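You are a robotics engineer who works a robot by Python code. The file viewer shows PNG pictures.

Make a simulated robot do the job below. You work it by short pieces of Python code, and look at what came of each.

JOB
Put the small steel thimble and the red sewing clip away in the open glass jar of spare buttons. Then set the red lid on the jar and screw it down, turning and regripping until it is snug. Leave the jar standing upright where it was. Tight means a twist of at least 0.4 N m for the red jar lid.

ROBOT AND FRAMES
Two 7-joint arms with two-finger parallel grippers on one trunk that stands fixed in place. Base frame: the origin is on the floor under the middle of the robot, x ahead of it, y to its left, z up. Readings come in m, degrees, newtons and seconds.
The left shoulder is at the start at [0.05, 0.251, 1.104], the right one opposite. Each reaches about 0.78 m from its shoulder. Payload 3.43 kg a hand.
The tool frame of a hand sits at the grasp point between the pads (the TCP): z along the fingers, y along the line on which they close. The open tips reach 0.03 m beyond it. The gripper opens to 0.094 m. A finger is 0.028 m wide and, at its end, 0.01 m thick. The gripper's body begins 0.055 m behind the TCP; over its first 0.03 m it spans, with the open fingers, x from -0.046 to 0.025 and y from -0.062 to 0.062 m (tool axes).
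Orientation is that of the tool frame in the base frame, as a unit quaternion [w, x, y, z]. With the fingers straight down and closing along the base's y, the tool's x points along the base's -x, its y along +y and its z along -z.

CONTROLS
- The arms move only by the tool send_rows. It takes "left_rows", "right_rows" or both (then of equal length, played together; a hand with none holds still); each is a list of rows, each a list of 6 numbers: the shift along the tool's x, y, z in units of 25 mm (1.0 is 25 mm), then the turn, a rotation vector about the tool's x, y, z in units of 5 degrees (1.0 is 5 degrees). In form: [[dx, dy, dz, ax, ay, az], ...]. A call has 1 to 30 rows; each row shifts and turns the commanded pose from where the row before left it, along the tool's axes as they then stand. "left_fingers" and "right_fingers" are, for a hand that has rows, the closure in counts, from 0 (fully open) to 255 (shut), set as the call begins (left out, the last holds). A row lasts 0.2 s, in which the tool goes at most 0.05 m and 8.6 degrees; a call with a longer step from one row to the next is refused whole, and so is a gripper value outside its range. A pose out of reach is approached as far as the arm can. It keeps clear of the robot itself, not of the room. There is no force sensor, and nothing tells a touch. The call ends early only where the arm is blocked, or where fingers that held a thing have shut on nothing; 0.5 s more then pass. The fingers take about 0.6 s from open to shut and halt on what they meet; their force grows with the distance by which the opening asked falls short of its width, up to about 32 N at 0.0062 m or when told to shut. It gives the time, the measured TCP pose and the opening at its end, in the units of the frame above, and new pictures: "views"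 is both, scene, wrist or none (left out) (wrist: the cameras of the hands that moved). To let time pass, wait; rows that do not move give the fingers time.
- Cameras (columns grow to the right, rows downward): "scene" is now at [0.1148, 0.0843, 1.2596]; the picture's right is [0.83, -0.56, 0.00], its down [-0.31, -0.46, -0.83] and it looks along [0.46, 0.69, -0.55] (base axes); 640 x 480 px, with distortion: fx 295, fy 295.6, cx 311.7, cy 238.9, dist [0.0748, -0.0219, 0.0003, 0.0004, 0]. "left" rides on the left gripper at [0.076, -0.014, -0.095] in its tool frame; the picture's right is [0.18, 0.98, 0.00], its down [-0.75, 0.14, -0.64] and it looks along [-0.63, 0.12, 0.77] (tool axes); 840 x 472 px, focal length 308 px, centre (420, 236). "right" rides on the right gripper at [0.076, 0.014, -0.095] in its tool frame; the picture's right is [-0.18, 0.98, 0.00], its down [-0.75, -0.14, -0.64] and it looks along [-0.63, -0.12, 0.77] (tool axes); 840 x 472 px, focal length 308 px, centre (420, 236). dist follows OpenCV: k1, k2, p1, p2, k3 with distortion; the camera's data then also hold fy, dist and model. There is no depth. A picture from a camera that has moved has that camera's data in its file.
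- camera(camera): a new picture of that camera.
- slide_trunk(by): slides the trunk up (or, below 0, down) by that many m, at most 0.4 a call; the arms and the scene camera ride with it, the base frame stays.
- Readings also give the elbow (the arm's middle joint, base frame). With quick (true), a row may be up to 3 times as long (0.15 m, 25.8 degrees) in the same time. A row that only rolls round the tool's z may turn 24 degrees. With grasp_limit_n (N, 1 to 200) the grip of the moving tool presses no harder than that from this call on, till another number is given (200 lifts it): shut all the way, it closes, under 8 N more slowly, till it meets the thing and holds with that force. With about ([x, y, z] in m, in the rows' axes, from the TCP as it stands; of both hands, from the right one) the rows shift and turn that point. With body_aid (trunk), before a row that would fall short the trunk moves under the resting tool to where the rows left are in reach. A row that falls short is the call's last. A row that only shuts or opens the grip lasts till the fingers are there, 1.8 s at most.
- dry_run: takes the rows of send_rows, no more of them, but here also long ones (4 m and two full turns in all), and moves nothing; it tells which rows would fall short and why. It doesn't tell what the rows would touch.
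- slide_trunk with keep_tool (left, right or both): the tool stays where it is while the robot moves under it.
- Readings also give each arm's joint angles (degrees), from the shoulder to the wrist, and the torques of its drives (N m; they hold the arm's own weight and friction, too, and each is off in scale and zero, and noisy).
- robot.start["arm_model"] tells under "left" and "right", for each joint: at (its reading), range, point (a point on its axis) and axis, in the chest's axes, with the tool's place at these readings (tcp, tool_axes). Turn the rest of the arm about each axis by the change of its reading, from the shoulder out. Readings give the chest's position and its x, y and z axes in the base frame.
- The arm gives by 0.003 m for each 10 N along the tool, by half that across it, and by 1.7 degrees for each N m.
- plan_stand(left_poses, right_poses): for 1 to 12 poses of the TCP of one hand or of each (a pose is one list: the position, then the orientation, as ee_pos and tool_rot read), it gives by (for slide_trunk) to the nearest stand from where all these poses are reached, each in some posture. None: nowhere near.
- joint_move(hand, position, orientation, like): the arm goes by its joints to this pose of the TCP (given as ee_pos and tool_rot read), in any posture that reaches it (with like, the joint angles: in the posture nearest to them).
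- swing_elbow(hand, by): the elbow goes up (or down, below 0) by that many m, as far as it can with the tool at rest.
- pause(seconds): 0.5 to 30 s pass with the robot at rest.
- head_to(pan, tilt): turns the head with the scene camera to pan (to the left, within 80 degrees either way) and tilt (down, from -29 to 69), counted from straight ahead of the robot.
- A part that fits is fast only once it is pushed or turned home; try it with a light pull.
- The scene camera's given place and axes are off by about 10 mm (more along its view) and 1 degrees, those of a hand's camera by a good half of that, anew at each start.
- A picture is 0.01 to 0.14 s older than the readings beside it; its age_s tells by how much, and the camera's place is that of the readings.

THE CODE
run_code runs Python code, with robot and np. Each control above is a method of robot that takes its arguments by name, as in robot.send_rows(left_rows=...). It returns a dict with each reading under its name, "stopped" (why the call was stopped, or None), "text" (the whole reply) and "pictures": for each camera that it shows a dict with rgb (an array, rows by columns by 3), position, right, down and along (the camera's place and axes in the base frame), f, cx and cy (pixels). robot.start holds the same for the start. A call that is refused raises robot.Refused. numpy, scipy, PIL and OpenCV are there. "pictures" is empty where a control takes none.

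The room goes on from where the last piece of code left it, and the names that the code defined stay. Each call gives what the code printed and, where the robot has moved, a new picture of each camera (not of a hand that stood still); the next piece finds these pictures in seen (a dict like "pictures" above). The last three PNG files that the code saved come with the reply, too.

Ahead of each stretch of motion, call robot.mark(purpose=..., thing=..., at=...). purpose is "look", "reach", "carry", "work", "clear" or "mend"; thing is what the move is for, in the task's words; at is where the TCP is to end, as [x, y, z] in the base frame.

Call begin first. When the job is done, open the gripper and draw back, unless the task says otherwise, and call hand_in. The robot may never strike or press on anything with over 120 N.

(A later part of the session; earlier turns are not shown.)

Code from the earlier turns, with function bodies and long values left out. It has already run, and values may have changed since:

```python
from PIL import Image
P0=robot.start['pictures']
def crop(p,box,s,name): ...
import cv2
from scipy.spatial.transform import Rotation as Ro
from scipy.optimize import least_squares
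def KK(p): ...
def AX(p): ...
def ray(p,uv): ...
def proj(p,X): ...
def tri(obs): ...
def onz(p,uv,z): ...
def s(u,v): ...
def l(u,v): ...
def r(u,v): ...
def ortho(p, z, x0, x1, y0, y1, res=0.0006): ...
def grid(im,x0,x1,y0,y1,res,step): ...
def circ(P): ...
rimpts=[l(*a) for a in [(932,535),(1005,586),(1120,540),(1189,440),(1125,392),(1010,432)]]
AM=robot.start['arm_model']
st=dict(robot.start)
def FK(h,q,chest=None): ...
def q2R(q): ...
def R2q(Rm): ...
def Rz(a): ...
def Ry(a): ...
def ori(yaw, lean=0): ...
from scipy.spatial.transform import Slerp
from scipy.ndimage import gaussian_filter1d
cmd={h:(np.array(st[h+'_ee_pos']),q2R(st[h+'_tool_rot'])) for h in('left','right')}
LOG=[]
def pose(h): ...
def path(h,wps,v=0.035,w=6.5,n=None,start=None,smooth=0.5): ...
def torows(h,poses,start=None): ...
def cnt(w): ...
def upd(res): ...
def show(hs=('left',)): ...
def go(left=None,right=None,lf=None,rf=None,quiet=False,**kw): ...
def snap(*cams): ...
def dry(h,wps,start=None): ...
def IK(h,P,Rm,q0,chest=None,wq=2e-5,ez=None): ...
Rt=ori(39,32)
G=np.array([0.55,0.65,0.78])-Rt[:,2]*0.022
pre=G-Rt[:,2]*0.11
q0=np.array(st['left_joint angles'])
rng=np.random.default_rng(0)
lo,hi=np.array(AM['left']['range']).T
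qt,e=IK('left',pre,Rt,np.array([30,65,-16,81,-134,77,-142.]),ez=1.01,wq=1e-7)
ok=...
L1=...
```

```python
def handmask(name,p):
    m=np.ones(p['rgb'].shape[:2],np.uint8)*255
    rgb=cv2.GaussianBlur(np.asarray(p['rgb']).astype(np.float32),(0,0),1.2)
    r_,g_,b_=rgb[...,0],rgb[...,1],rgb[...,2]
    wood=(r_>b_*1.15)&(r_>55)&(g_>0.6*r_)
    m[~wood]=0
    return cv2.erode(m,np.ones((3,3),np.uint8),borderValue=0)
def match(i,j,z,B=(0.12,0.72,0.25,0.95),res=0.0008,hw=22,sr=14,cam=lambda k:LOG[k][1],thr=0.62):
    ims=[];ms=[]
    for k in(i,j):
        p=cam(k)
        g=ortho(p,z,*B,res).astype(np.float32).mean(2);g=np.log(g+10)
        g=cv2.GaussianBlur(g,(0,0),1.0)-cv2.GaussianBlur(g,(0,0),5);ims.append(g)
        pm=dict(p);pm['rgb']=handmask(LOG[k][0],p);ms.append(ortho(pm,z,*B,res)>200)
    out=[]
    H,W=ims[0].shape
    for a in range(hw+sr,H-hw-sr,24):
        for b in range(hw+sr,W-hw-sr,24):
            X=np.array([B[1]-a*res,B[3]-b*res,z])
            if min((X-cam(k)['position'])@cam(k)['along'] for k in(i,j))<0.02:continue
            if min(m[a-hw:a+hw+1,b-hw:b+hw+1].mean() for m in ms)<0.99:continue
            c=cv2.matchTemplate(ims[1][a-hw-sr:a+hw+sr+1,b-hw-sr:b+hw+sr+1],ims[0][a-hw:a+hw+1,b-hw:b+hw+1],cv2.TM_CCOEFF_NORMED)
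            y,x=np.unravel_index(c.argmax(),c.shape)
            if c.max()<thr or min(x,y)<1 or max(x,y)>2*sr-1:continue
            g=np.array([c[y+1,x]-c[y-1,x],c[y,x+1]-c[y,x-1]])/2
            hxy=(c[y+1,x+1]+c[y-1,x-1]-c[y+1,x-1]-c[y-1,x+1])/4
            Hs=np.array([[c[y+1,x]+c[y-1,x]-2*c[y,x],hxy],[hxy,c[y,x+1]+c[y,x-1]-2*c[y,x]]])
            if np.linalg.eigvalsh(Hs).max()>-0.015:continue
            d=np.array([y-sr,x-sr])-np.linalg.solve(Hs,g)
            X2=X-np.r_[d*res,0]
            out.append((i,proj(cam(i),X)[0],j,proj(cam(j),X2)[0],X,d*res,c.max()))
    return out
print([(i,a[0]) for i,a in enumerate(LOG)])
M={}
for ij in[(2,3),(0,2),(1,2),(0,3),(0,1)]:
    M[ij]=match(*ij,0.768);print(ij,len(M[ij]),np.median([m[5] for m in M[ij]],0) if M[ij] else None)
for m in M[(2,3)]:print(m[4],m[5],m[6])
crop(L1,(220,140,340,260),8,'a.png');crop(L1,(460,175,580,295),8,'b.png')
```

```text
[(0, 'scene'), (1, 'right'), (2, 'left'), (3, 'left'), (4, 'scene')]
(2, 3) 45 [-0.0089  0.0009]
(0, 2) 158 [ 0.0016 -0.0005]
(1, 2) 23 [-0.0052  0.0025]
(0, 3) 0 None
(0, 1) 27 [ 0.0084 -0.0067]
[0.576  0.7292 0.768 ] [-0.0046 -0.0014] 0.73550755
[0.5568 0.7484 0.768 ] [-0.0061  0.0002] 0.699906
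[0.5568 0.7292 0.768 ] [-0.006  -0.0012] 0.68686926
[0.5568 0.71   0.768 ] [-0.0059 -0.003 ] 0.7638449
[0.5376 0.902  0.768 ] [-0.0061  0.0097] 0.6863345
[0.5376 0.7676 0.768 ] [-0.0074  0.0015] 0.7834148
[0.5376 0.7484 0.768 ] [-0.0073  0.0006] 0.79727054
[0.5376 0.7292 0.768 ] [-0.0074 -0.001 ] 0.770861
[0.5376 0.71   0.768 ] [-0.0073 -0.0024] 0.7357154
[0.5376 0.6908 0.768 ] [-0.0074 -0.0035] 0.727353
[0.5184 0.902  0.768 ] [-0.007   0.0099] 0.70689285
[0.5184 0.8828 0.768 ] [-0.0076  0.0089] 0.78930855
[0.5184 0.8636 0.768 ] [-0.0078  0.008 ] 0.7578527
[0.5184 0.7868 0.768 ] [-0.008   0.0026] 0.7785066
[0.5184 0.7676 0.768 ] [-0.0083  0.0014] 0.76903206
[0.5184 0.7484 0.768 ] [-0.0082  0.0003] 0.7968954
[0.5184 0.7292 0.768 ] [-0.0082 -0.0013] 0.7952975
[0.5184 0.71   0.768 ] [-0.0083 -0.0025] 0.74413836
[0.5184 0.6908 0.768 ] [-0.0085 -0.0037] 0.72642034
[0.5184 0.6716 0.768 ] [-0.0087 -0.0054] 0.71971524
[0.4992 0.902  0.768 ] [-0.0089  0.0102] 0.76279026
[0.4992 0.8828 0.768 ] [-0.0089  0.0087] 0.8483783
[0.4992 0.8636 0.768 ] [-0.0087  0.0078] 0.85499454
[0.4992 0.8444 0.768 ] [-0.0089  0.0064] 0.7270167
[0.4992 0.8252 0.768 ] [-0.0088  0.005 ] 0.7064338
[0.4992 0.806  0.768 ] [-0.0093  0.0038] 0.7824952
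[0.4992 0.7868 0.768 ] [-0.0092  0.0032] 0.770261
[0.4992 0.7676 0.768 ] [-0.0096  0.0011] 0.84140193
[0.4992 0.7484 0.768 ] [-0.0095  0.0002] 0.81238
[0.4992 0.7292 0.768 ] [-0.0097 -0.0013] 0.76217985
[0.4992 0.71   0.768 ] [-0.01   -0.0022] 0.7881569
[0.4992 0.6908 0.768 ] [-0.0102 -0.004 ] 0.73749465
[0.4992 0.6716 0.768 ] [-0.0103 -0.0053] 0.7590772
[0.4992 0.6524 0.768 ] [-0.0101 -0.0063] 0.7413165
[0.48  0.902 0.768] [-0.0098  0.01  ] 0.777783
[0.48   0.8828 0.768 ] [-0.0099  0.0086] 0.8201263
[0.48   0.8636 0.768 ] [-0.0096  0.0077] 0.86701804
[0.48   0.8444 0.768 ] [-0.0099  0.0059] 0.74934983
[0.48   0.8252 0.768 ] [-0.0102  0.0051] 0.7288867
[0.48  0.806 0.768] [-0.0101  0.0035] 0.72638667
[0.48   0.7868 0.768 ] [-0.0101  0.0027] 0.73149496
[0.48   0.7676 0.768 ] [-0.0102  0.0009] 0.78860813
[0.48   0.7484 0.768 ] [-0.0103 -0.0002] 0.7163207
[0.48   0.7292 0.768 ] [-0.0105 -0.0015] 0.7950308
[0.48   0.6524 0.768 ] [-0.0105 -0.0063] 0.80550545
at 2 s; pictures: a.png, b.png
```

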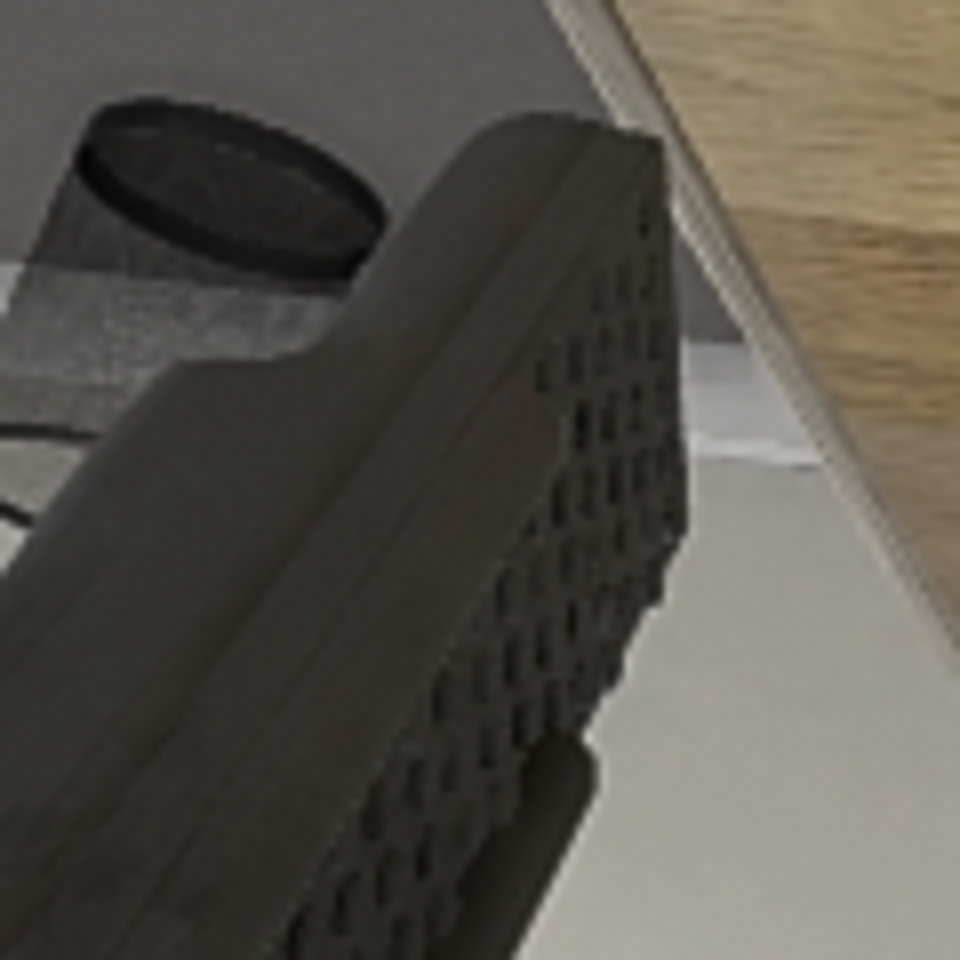

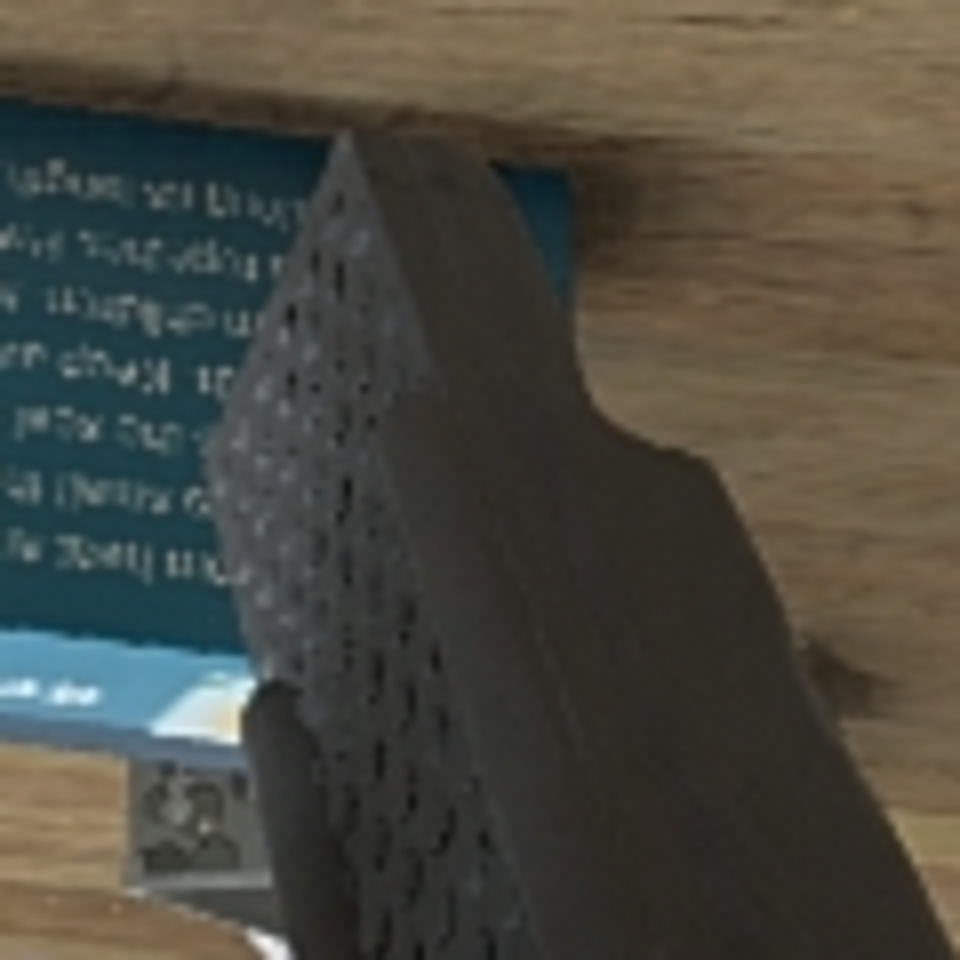

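```python
def px(x0,y0,sc):return lambda u,v:np.array([x0+u/sc-.5,y0+v/sc-.5])
fa,fb=px(220,140,8),px(460,175,8)
TIPS=[((1,-1),fa(662,138)),((-1,-1),fa(689,525)),((1,1),fb(347,130)),((-1,1),fb(203,455))]
SYM=[((204,323),(565.5,361)),((294,332.5),(491.5,353.5))]
CI={'left':0,'right':6,'scene':12}
def adj(p,d):
    A=AX(p);U,_,Vt=np.linalg.svd(A);A=U@Vt
    q=dict(p);q['position']=p['position']+A.T@d[:3]
    A2=(A.T@Ro.from_rotvec(d[3:6]).as_matrix()).T
    q['right'],q['down'],q['along']=A2;return q
def rays(p,uv):
    d=p.get('dist',None)
    xy=cv2.undistortPoints(np.array(uv,float).reshape(-1,1,2),KK(p),None if d is None else np.asarray(d,float))[:,0]
    return np.c_[xy,np.ones(len(xy))]@AX(p)
def onzs(p,uv,z):
    v=rays(p,uv);o=p['position'];return o+v*((z-o[2])/v[:,2])[:,None]
def BA():
    global X_,ZT,IDS
    IDS=sorted({k for ij in M if M[ij] for k in ij})
    def f(x):
        cs={k:adj(LOG[k][1],x[CI[LOG[k][0]]:CI[LOG[k][0]]+6]+x[22+6*n:28+6*n]) for n,k in enumerate(IDS)}
        e=[]
        for (i,j),m in M.items():
            if not m:continue
            a=onzs(cs[i],[t[1] for t in m],x[18]);b=onzs(cs[j],[t[3] for t in m],x[18])
            d=((a-b)[:,:2]/0.0005).ravel();d=np.sign(d)*np.sqrt(np.log1p(d*d))
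            e.append(d*min(1,np.sqrt(30/len(m))))
        p=adj(LOG[3][1],x[:6]);t=np.array(LOG[3][2]['left_ee_pos']);Rm=q2R(LOG[3][2]['left_tool_rot'])
        for (sx,sy),uv in TIPS:e.append((proj(p,t+Rm@[sx*x[19],sy*x[20],x[21]])[0]-uv)/0.7)
        e.append([(x[19]-.012)/.003,(x[20]-.047)/.0005,(x[21]-.03)/.001])
        sg=np.r_[[.003]*3,[.006]*3];e.append(x[:18]/np.r_[sg,sg,sg*2.2]);e.append(x[22:]/np.tile(np.r_[[.0003]*3,[.001]*3],len(IDS)))
        return np.concatenate(e)
    x0=np.r_[np.zeros(18),.765,.012,.047,.03,np.zeros(6*len(IDS))]
    if 'X_' in globals():x0[:22]=X_[:22]
    o=least_squares(f,x0,x_scale=.001);X_=o.x;ZT=X_[18]
    sd=np.sqrt(np.diag(np.linalg.inv(o.jac.T@o.jac)))
    print('cost',o.cost,len(o.fun));print('left',X_[:6],sd[:6]);print('right',X_[6:12],sd[6:12]);print('scene',X_[12:18],sd[12:18]);print('z,tip',X_[18:22],sd[18:22])
def C(k):
    k=k%len(LOG);n=LOG[k][0];d=X_[CI[n]:CI[n]+6].copy()
    if k in IDS:d+=X_[22+6*IDS.index(k):28+6*IDS.index(k)]
    return adj(LOG[k][1],d)
BA()
for ij in[(2,3),(0,2),(1,2),(4,3),(0,1)]:
    M[ij]=match(*ij,ZT,cam=C,sr=6);print(ij,len(M[ij]),np.median([m[5] for m in M[ij]],0) if M[ij] else None)
BA()
t_=px(378,76,10)
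print('base',onz(C(3),t_(450,392),ZT+.001),onz(C(3),t_(343,385),ZT+.001),onz(C(3),t_(557,402),ZT+.001))
for h in(.017,.02,.023):print('top',onz(C(3),t_(428,575),ZT+h))
print(tri([(C(3),t_(440,480)),(C(0),px(315,228,30)(410,410))]))
```

```text
cost 54.82477060951595 559
left [ 0.0084 -0.0009 -0.0064 -0.0019 -0.0055 -0.001 ] [0.0004 0.0007 0.0011 0.0023 0.0017 0.0019]
right [ 0.0022  0.0004  0.0119 -0.0045 -0.0024 -0.0055] [0.0012 0.0017 0.0018 0.0031 0.0025 0.0028]
scene [-0.0117  0.0001 -0.0013 -0.003   0.0069  0.0069] [0.0013 0.0013 0.0014 0.0019 0.0019 0.0022]
z,tip [0.7488 0.0132 0.0473 0.0295] [0.0014 0.0002 0.0004 0.0009]
(2, 3) 119 [ 0.     -0.0002]
(0, 2) 163 [0.0001 0.0001]
(1, 2) 26 [-0.0001  0.0001]
(4, 3) 12 [ 0.0005 -0.0001]
(0, 1) 35 [ 0.0001 -0.0001]
cost 61.896244084439935 769
left [ 0.0085 -0.0012 -0.0068 -0.0041 -0.0061 -0.0026] [0.0004 0.0007 0.001  0.002  0.0016 0.0016]
right [ 0.0019  0.0018  0.0119 -0.0025 -0.0021 -0.0056] [0.0011 0.0016 0.0017 0.0029 0.0023 0.0026]
scene [-0.012  -0.001  -0.0018 -0.0038  0.0072  0.0067] [0.0012 0.0013 0.0012 0.0016 0.0016 0.0019]
z,tip [0.7497 0.0133 0.0474 0.0295] [0.0011 0.0002 0.0003 0.0009]
base [0.562  0.6735 0.7507] [0.569  0.6675 0.7507] [0.5552 0.6798 0.7507]
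top [0.5646 0.676  0.7667]
top [0.5616 0.6733 0.7697]
top [0.5587 0.6705 0.7727]
(array([0.566 , 0.6774, 0.7552]), [array([ 0.1, -0.1]), array([ 0., -0.])])
at 2 s; pictures: none, as the robot has not moved
```

```python
Rt=ori(39.5,36);hd=Rz(39.5)[:,0]
TH=np.array([0.562,0.6735,ZT])
def gth(TH):return TH+hd*0.006+[0,0,0.0028+0.0135*np.sin(np.radians(36))]-Rt[:,2]*0.03
G=gth(TH);pre=G-Rt[:,2]*0.016+[0,0,0.008]
d=dry('left',[(pre,Rt),(G,Rt)]);print(G,d)
if d.startswith('every'):
    robot.mark(purpose='reach',thing='small steel thimble',at=G.tolist())
    go(path('left',[(pre,Rt)],v=0.028),lf=cnt(0.042))
    snap('left');k=len(LOG)-1
    for i in(2,3):M[(i,k)]=match(i,k,ZT,cam=C,sr=8);print(len(M[(i,k)]))
    BA()
    u,v=proj(C(k),TH+[0,0,.01])[0];print(u,v,proj(C(k),[TH,TH+[0,0,.02]]))
    crop(C(k),(int(u)-60,int(v)-60,int(u)+60,int(v)+60),8,'a.png')
```

```text
[0.553  0.6661 0.7847] every row is in reach
t 3.9 stopped None chest z 1.1032
left [0.546  0.66   0.8066] err mm [ 0.2 -0.1  1. ] rot err [0.18 0.27 0.18] open 0.042
  q [44.2, 53.2, -29.3, 48.7, -138.0, 55.1, -153.3] tau [10.07, 8.57, 3.76, 3.38, -0.23, -0.56, -0.05] elbow [0.1924, 0.4816, 0.9837]
55
82
cost 71.20355097920203 1049
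left [ 0.0085 -0.0008 -0.0076 -0.0032 -0.0059 -0.002 ] [0.0003 0.0006 0.001  0.0014 0.0014 0.0012]
right [ 0.0024  0.0017  0.0112 -0.0018 -0.0018 -0.0049] [0.001  0.0016 0.0016 0.0028 0.0023 0.0025]
scene [-0.0123 -0.0016 -0.0014 -0.0038  0.0071  0.0075] [0.0012 0.0012 0.0011 0.0015 0.0015 0.0016]
z,tip [0.7515 0.0133 0.0476 0.0292] [0.0009 0.0002 0.0003 0.0009]
407.4023684168773 158.3918081089385 [[409.5837 141.7103]
 [405.1537 175.5888]]
at 4 s; pictures: scene, left, a.png
```

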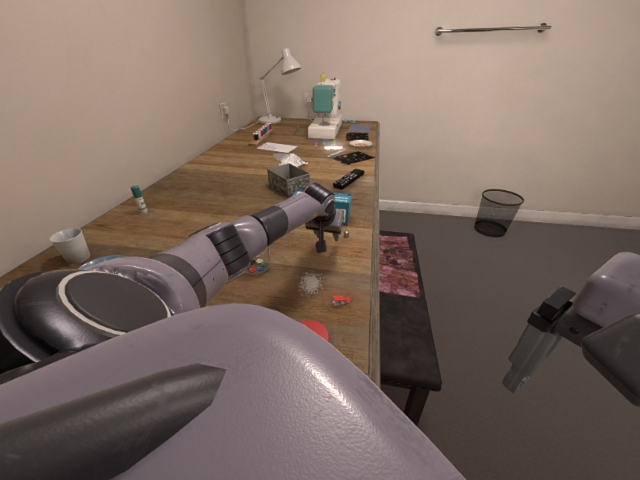

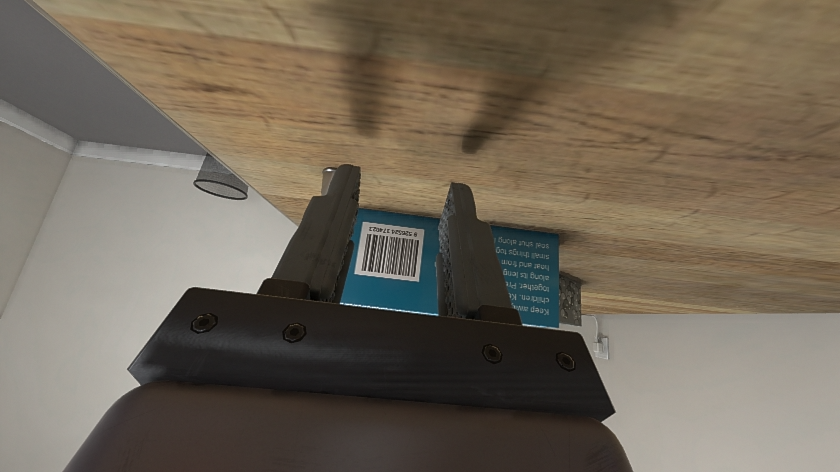

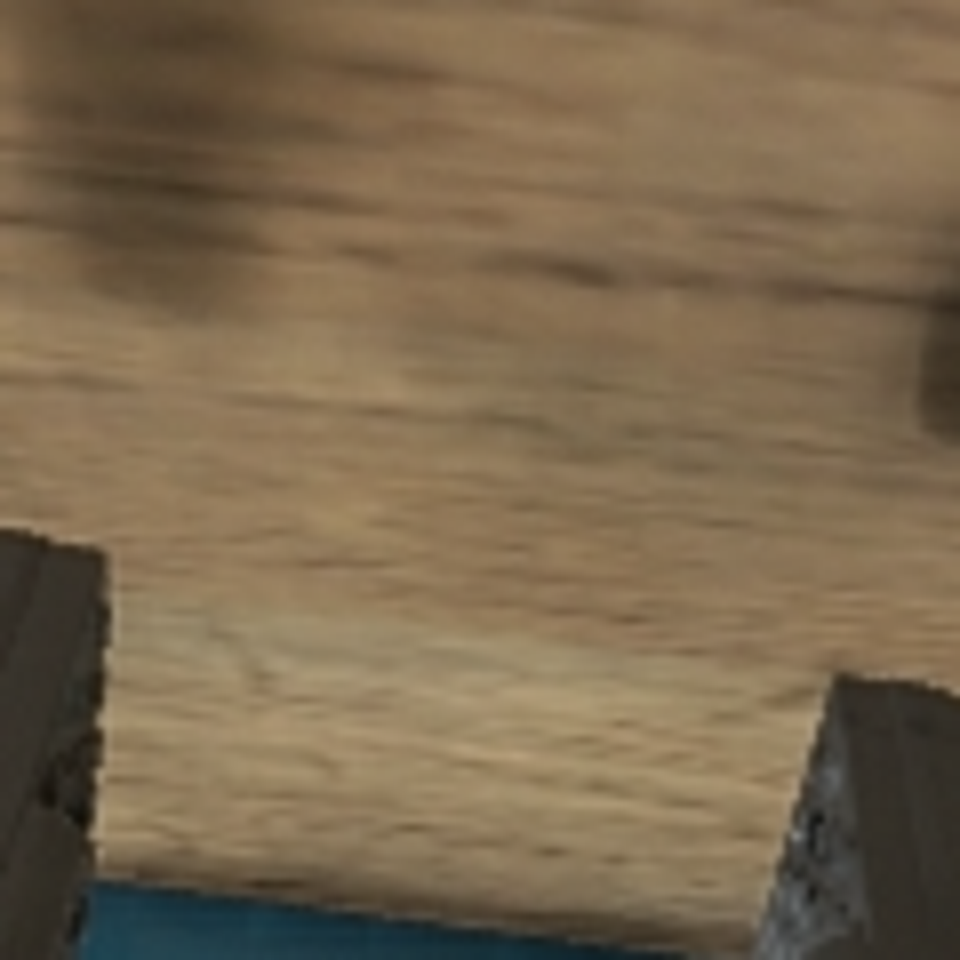

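```python
snap('left','scene');kl,ks=len(LOG)-2,len(LOG)-1
crop(C(kl),(300,145,380,225),10,'a.png');crop(C(ks),(310,190,385,260),12,'b.png')
print(onz(C(kl),(330,173),ZT),onz(C(ks),(346,235),ZT+.008),onz(C(0),(328.2,241.2),ZT+.01))
```

```text
[0.636  0.6707 0.7515] [0.6279 0.6691 0.7595] [0.5604 0.6709 0.7615]
at 4 s; pictures: a.png, b.png
```

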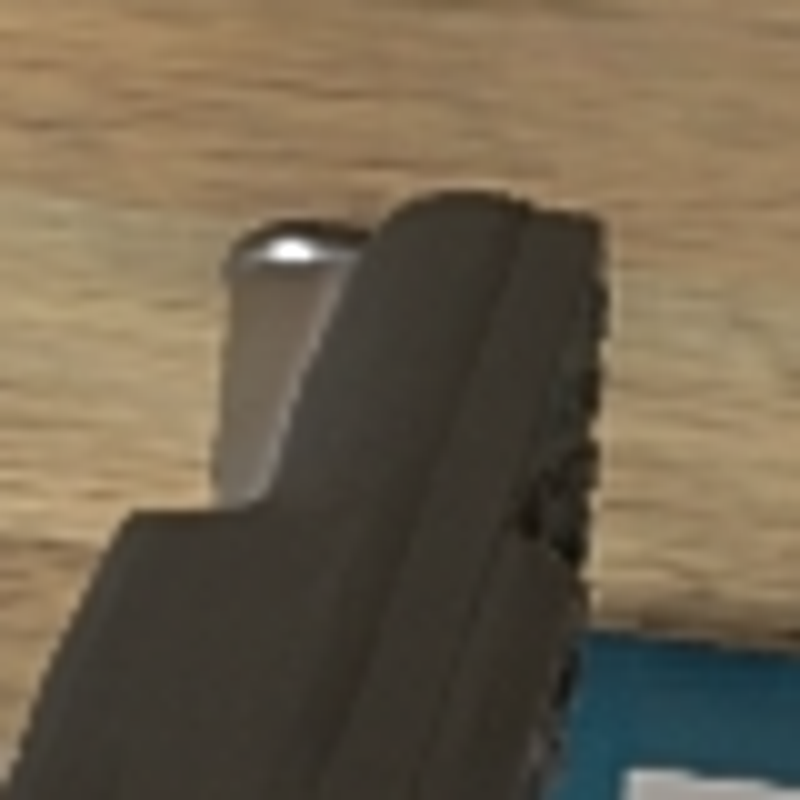

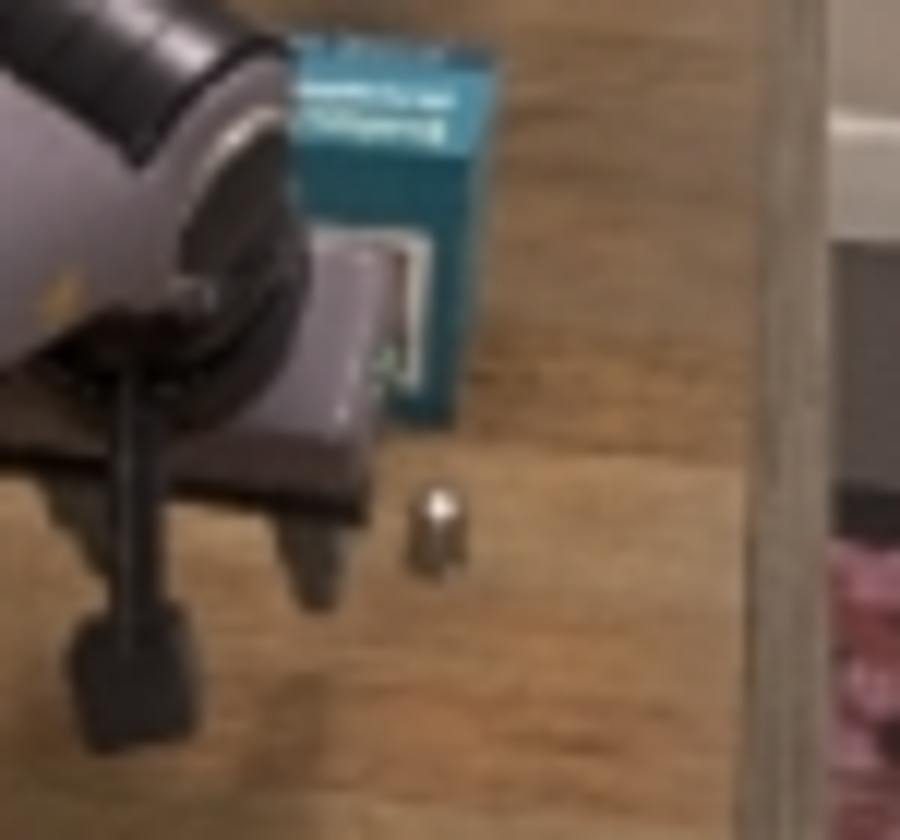

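```python
a_,b_=px(300,145,10),px(310,190,12)
nb=onz(C(kl),a_(320,220),ZT);dr=nb-C(kl)['position'];dr[2]=0;dr/=np.linalg.norm(dr)
print(nb+dr*.009,onz(C(ks),b_(438,532),ZT+.009),tri([(C(kl),a_(305,375)),(C(ks),b_(438,532))]))
TH=np.r_[((nb+dr*.009)[:2]+onz(C(ks),b_(438,532),ZT+.009)[:2])/2,ZT];print(TH)
LEAN=47;Rt=ori(36,LEAN);hd=Rz(36)[:,0]
def gth(TH):return TH+hd*0.006+[0,0,0.0025+0.0135*np.sin(np.radians(LEAN))]-Rt[:,2]*0.0295
G=gth(TH);pre=G-Rt[:,2]*0.028
robot.mark(purpose='reach',thing='small steel thimble',at=G.tolist())
upd(robot.slide_trunk(by=-0.09,keep_tool='left'));show();cmd['right']=pose('right')
print(dry('left',[(pre,Rt),(G,Rt),(G+[-.02,-.015,.04],Rt)]))
```

```text
[0.634  0.6698 0.7515] [0.6312 0.6731 0.7605] (array([0.6281, 0.6688, 0.7624]), [array([1. , 2.1]), array([0.2, 0.4])])
[0.6326 0.6715 0.7515]
t 5.9 stopped None chest z 1.0134
left [0.5446 0.6599 0.8063] err mm [-1.2 -0.2  0.7] rot err [-0.03  0.2   0.11] open 0.042
  q [50.1, 58.0, -27.5, 57.1, -137.2, 67.6, -153.7] tau [10.33, 6.76, 4.13, 2.92, -0.19, -0.6, -0.07] elbow [0.1877, 0.4985, 0.9229]
every row is in reach
at 6 s; pictures: scene, right
```

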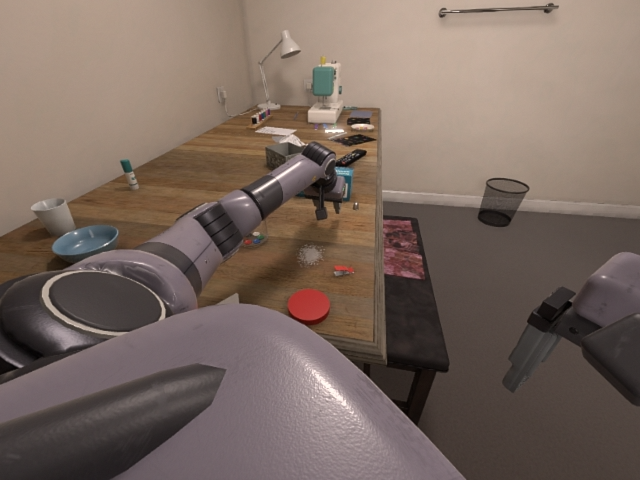

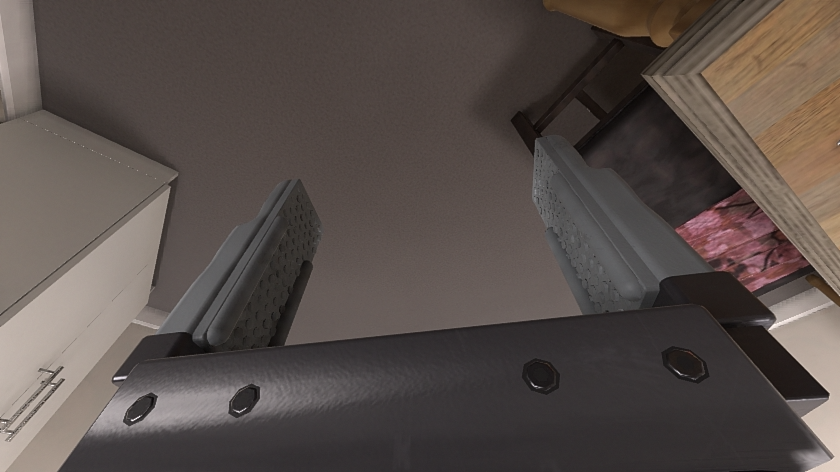

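```python
snap('scene');kS2=len(LOG)-1
print(onz(C(kS2),(355.5,205.5),ZT+.01))
cmd['left']=pose('left')
go(path('left',[(pre,Rt)],v=0.02))
snap('left');k=len(LOG)-1
for i in(3,5):M[(i,k)]=match(i,k,ZT,cam=C,sr=8);print(len(M[(i,k)]))
M[(2,kS2)]=match(2,kS2,ZT,cam=C,sr=8)
BA()
u,v=proj(C(k),TH+[0,0,.01])[0];print(u,v,proj(C(k),[TH,TH+[0,0,.02]]))
crop(C(k),(int(u)-60,int(v)-60,int(u)+60,int(v)+60),8,'a.png')
```

```text
[0.6604 0.6727 0.7615]
t 7.1 stopped None chest z 1.0135
left [0.604  0.6508 0.8028] err mm [ 0.6  0.5 -0.3] rot err [-0.05 -0.22 -0.11] open 0.042
  q [54.7, 52.1, -33.8, 49.3, -142.6, 51.5, -153.0] tau [11.4, 6.34, 3.86, 3.79, -0.11, -0.69, -0.08] elbow [0.2156, 0.4814, 0.9202]
59
39
cost 96.50071321614443 1467
left [ 0.0087 -0.0002 -0.0083 -0.0018 -0.0068 -0.0027] [0.0003 0.0006 0.0008 0.0011 0.0012 0.0009]
right [ 0.0018  0.0021  0.011  -0.0016 -0.002  -0.0048] [0.001  0.0015 0.0016 0.0027 0.0022 0.0025]
scene [-0.0119 -0.002  -0.0022 -0.0044  0.0073  0.0078] [0.001  0.0009 0.001  0.0011 0.0012 0.0013]
z,tip [0.7514 0.0133 0.0477 0.0286] [0.0007 0.0002 0.0003 0.0009]
407.90283184779634 161.66212027182422 [[410.5161 143.9605]
 [405.2722 179.4816]]
at 7 s; pictures: scene, left, a.png
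```

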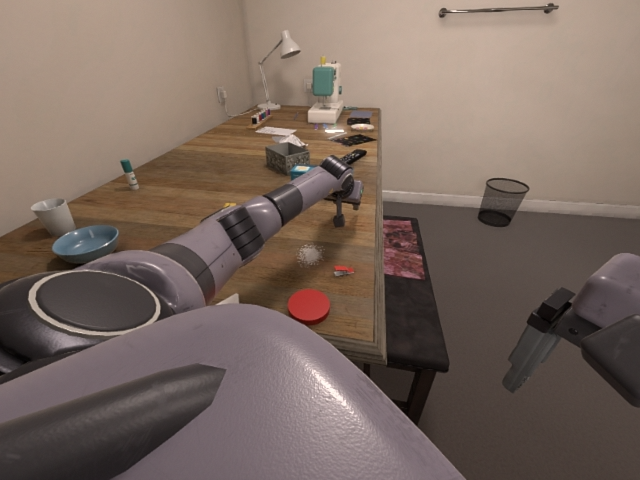

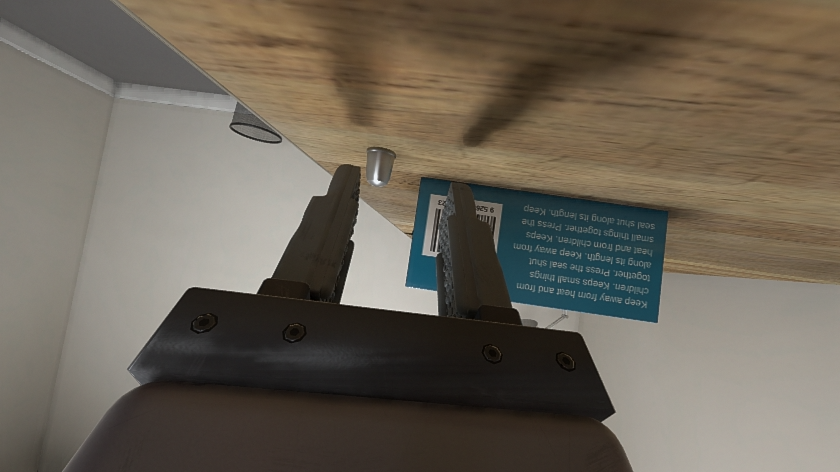

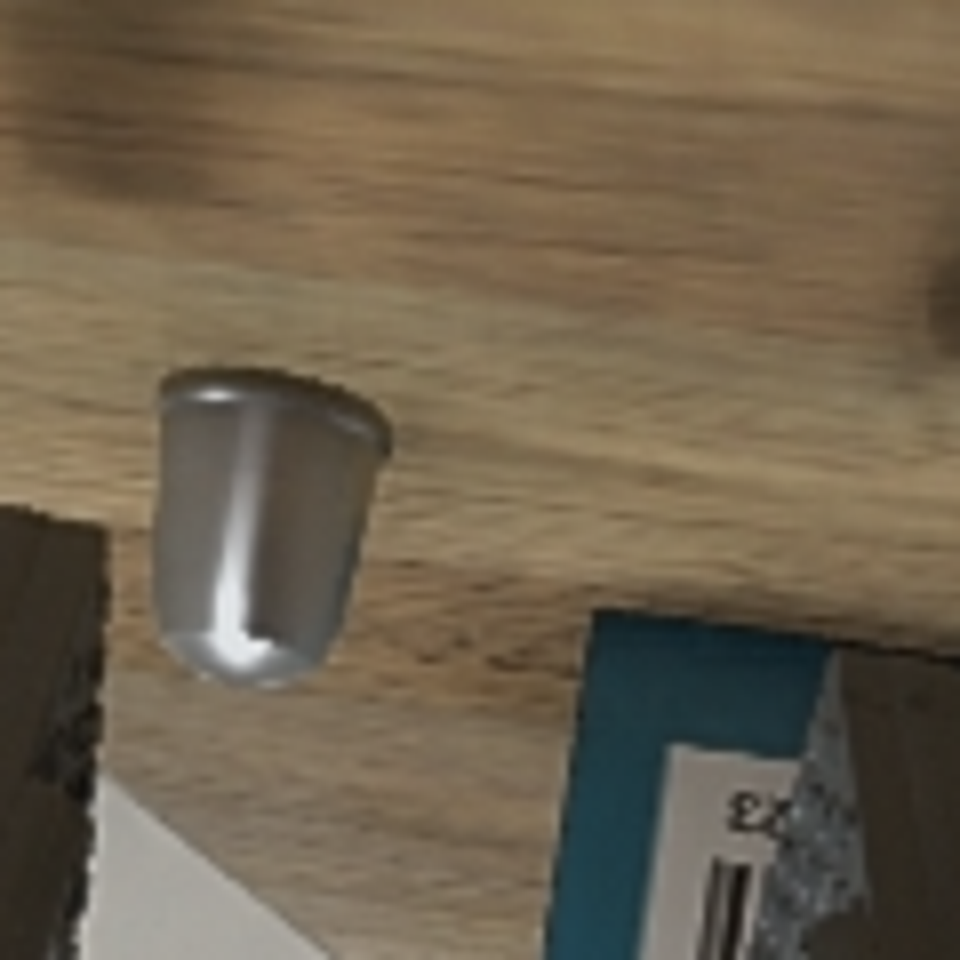

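```python
import time
a_=px(347,101,8)
def thim(k,a_,near,lft,rgt):
    c=C(k);nb=onz(c,a_(*near),ZT);dr=nb-c['position'];dr[2]=0;dr/=np.linalg.norm(dr)
    A,B_=onz(c,a_(*lft),ZT+.001),onz(c,a_(*rgt),ZT+.001)
    print(nb+dr*.0085,(A+B_)/2,np.linalg.norm(A-B_));return (nb+dr*.0085+(A+B_)/2)/2
T2=thim(k,a_,(281,372),(159,392),(394,440))
time.sleep(1.5)
res=robot.camera(camera='left');print(res['text'][:200])
crop(res['pictures']['left'],(347,101,467,221),8,'a.png')
TH=np.r_[T2[:2],ZT]
for LEAN in(47,50,53,56):
    Rt=ori(35,LEAN);hd=Rz(35)[:,0];G=gth(TH)
    print(LEAN,G,'cam',G+Rt@[.083,-.006,-.101],dry('left',[(G,Rt),(G+[-.02,-.015,.04],Rt)]))
```

```text
[0.6608 0.6715 0.7514] [0.6599 0.6712 0.7524] 0.018190928604461393
taken
47 [0.6476 0.6624 0.7839] cam [0.5442 0.5826 0.792 ] left hand would fall short: row 1 (row 1: joint 7 at its end (1 is at the shoulder); short by 0.008 m and 0.0 degrees; another posture of the arm reaches the last pose; with body_aid the robot looks for a place from which the rows are in reach)
50 [0.6468 0.6618 0.7832] cam [0.5431 0.5819 0.7845] every row is in reach
53 [0.646  0.6613 0.7824] cam [0.5424 0.5814 0.7769] every row is in reach
56 [0.6452 0.6607 0.7816] cam [0.5421 0.5812 0.7692] every row is in reach
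at 7 s; pictures: scene, a.png
```

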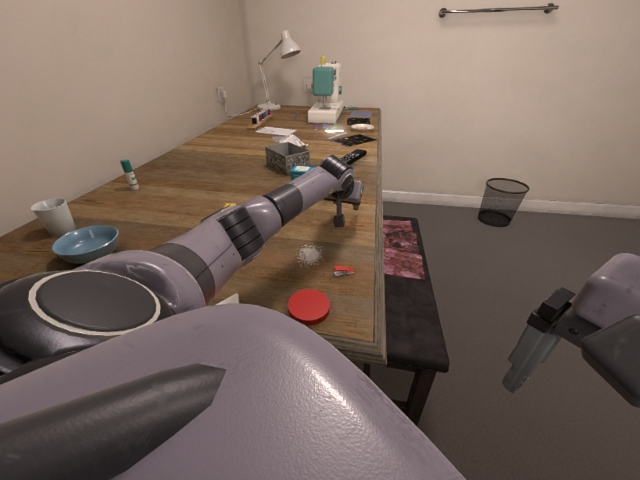

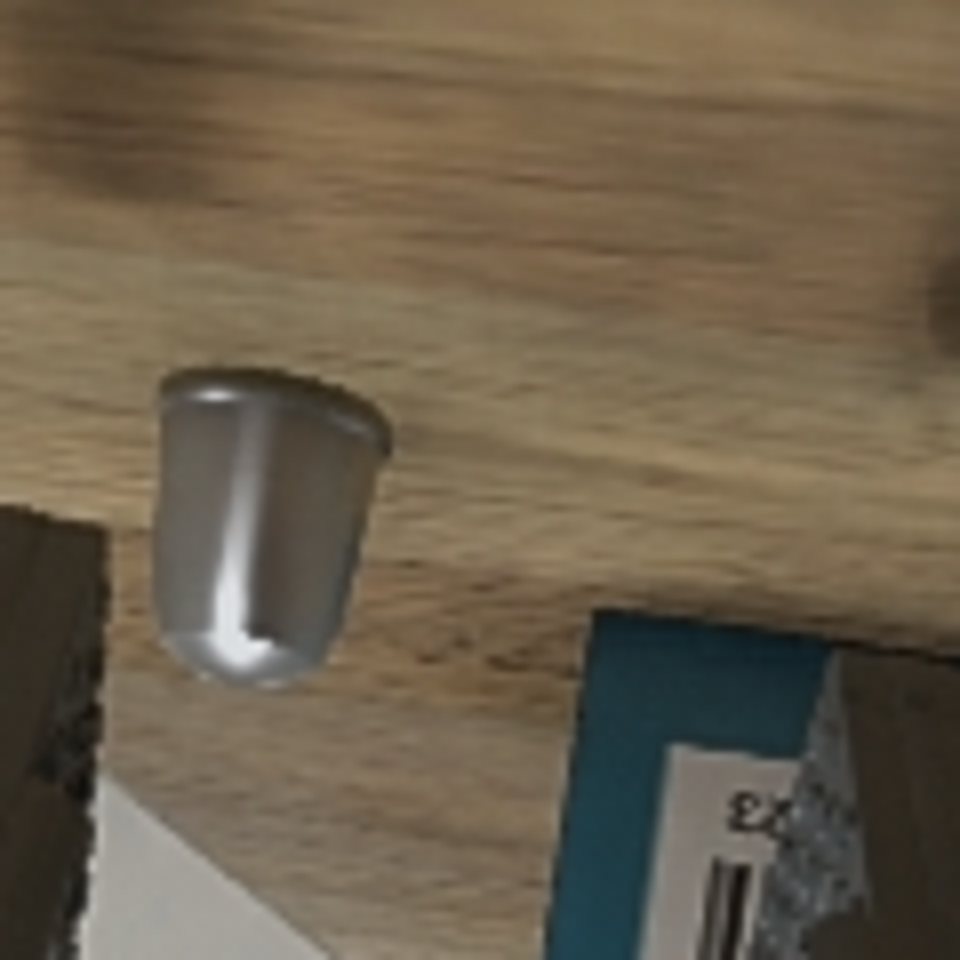

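```python
LEAN=51;Rt=ori(35,LEAN);hd=Rz(35)[:,0];G=gth(TH)
robot.mark(purpose='reach',thing='small steel thimble',at=G.tolist())
go(path('left',[(G-hd*0.022+[0,0,0.01],ori(35,50)),(G,Rt)],v=0.014))
snap('left');k=len(LOG)-1
u,v=proj(C(k),TH+[0,0,.01])[0];crop(C(k),(int(u)-60,int(v)-60,int(u)+60,int(v)+60),6,'a.png')
if np.linalg.norm(pose('left')[0]-G)<0.003:
    go([cmd['left']],lf=255,grasp_limit_n=12)
    snap('left');crop(C(-1),(int(u)-60,int(v)-60,int(u)+60,int(v)+60),6,'b.png')
```

```text
t 8.6 stopped None chest z 1.0133
left [0.6473 0.661  0.7843] err mm [ 0.8 -0.6  1.4] rot err [-0.04 -0.15 -0.23] open 0.042
  q [71.9, 37.3, -40.7, 11.0, -136.8, 31.7, -170.8] tau [13.57, 3.09, 0.57, 4.2, -0.06, -0.69, -0.07] elbow [0.2876, 0.4207, 0.952]
t 11.5 stopped None chest z 1.0133
left [0.6473 0.6607 0.7842] err mm [ 0.8 -0.9  1.3] rot err [ 0.06 -0.12 -0.19] open 0.0157
  q [71.8, 37.3, -40.8, 11.1, -136.9, 31.8, -170.6] tau [13.91, 3.06, 0.9, 3.88, 0.01, -0.75, -0.11] elbow [0.2876, 0.4207, 0.952]
at 11 s; pictures: scene, left, a.png, b.png
```

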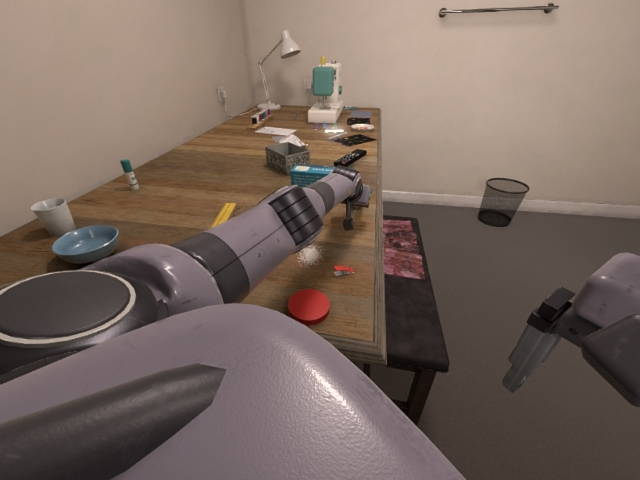

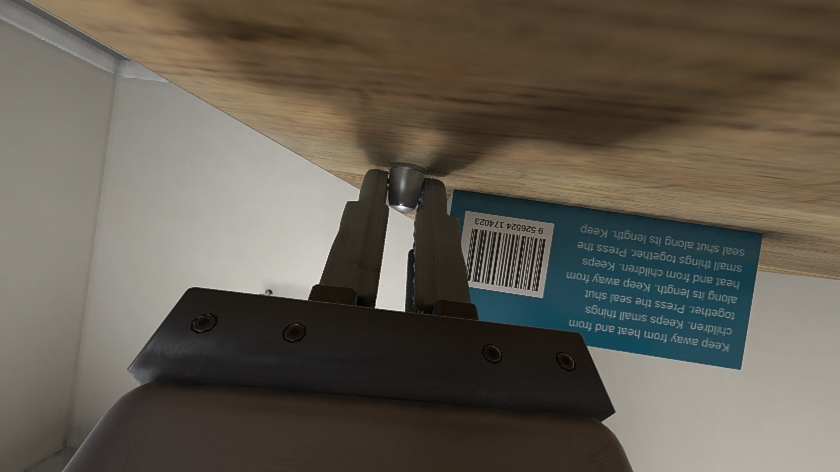

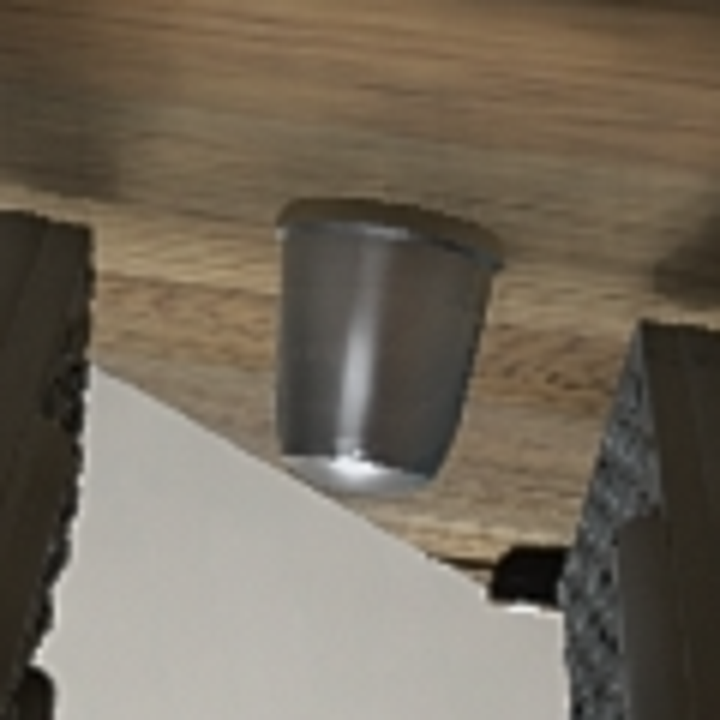

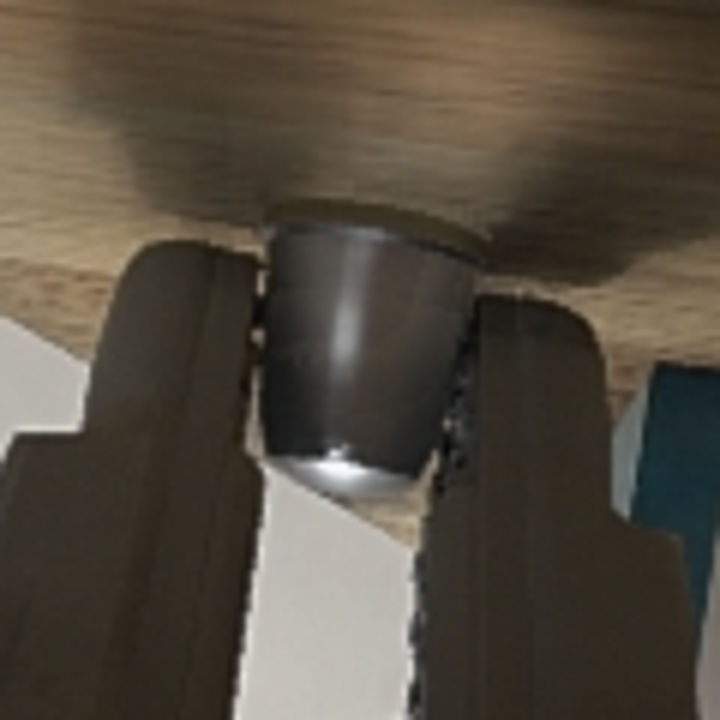

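```python
from scipy.ndimage import map_coordinates
def ring(c,n=180):
    a=np.linspace(0,2*np.pi,n,endpoint=False);return np.c_[c[0]+c[3]*np.cos(a),c[1]+c[3]*np.sin(a),np.full(n,c[2])]
def fitring(obs,c0):
    def f(c):return np.concatenate([(np.linalg.norm(onzs(C(k),uv,c[2])[:,:2]-c[:2],axis=1)-c[3]) for k,uv in obs])
    o=least_squares(f,c0,loss='soft_l1',f_scale=.0004,x_scale=.001);return o.x,np.std(o.fun)
def overlay(k,rings,box,sc,name,pts=None):
    c=C(k);im=np.array(Image.fromarray(np.asarray(c['rgb']).astype('uint8')).crop(box).resize(((box[2]-box[0])*sc,(box[3]-box[1])*sc),Image.BICUBIC))
    cols=[(0,255,0),(0,255,255),(255,255,0),(255,0,255)]
    for i,X in enumerate([ring(g,48) for g in rings]+([np.array(pts)] if pts is not None else [])):
        for u,v in (proj(c,X)+.5-box[:2])*sc:
            if abs(u)<5000 and abs(v)<5000:cv2.circle(im,(int(u),int(v)),2,cols[i%4],-1)
    Image.fromarray(im).save(name)
rimS=[s(*a) for a in[(236,328),(325,273),(402,308),(310,367),(262,288),(380,345)]]
RIM,e=fitring([(2,rimpts),(0,rimS),(3,[(783.5,118),(792,100),(812,83),(836,68),(795,131.5),(825,137)])],[.33,.69,.835,.034]);print(RIM,e)
body=[np.r_[RIM[:2],ZT+.004,.039],np.r_[RIM[:2],RIM[2]-.02,.039]]
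overlay(2,[RIM]+body,(610,120,730,220),8,'a.png');overlay(3,[RIM]+body,(710,0,840,150),6,'b.png')
crop(C(kS2),(275,255,365,335),11,'c.png')
```

```text
[0.3331 0.697  0.8304 0.0354] 0.0007789947840768389
at 11 s; pictures: a.png, b.png, c.png
```

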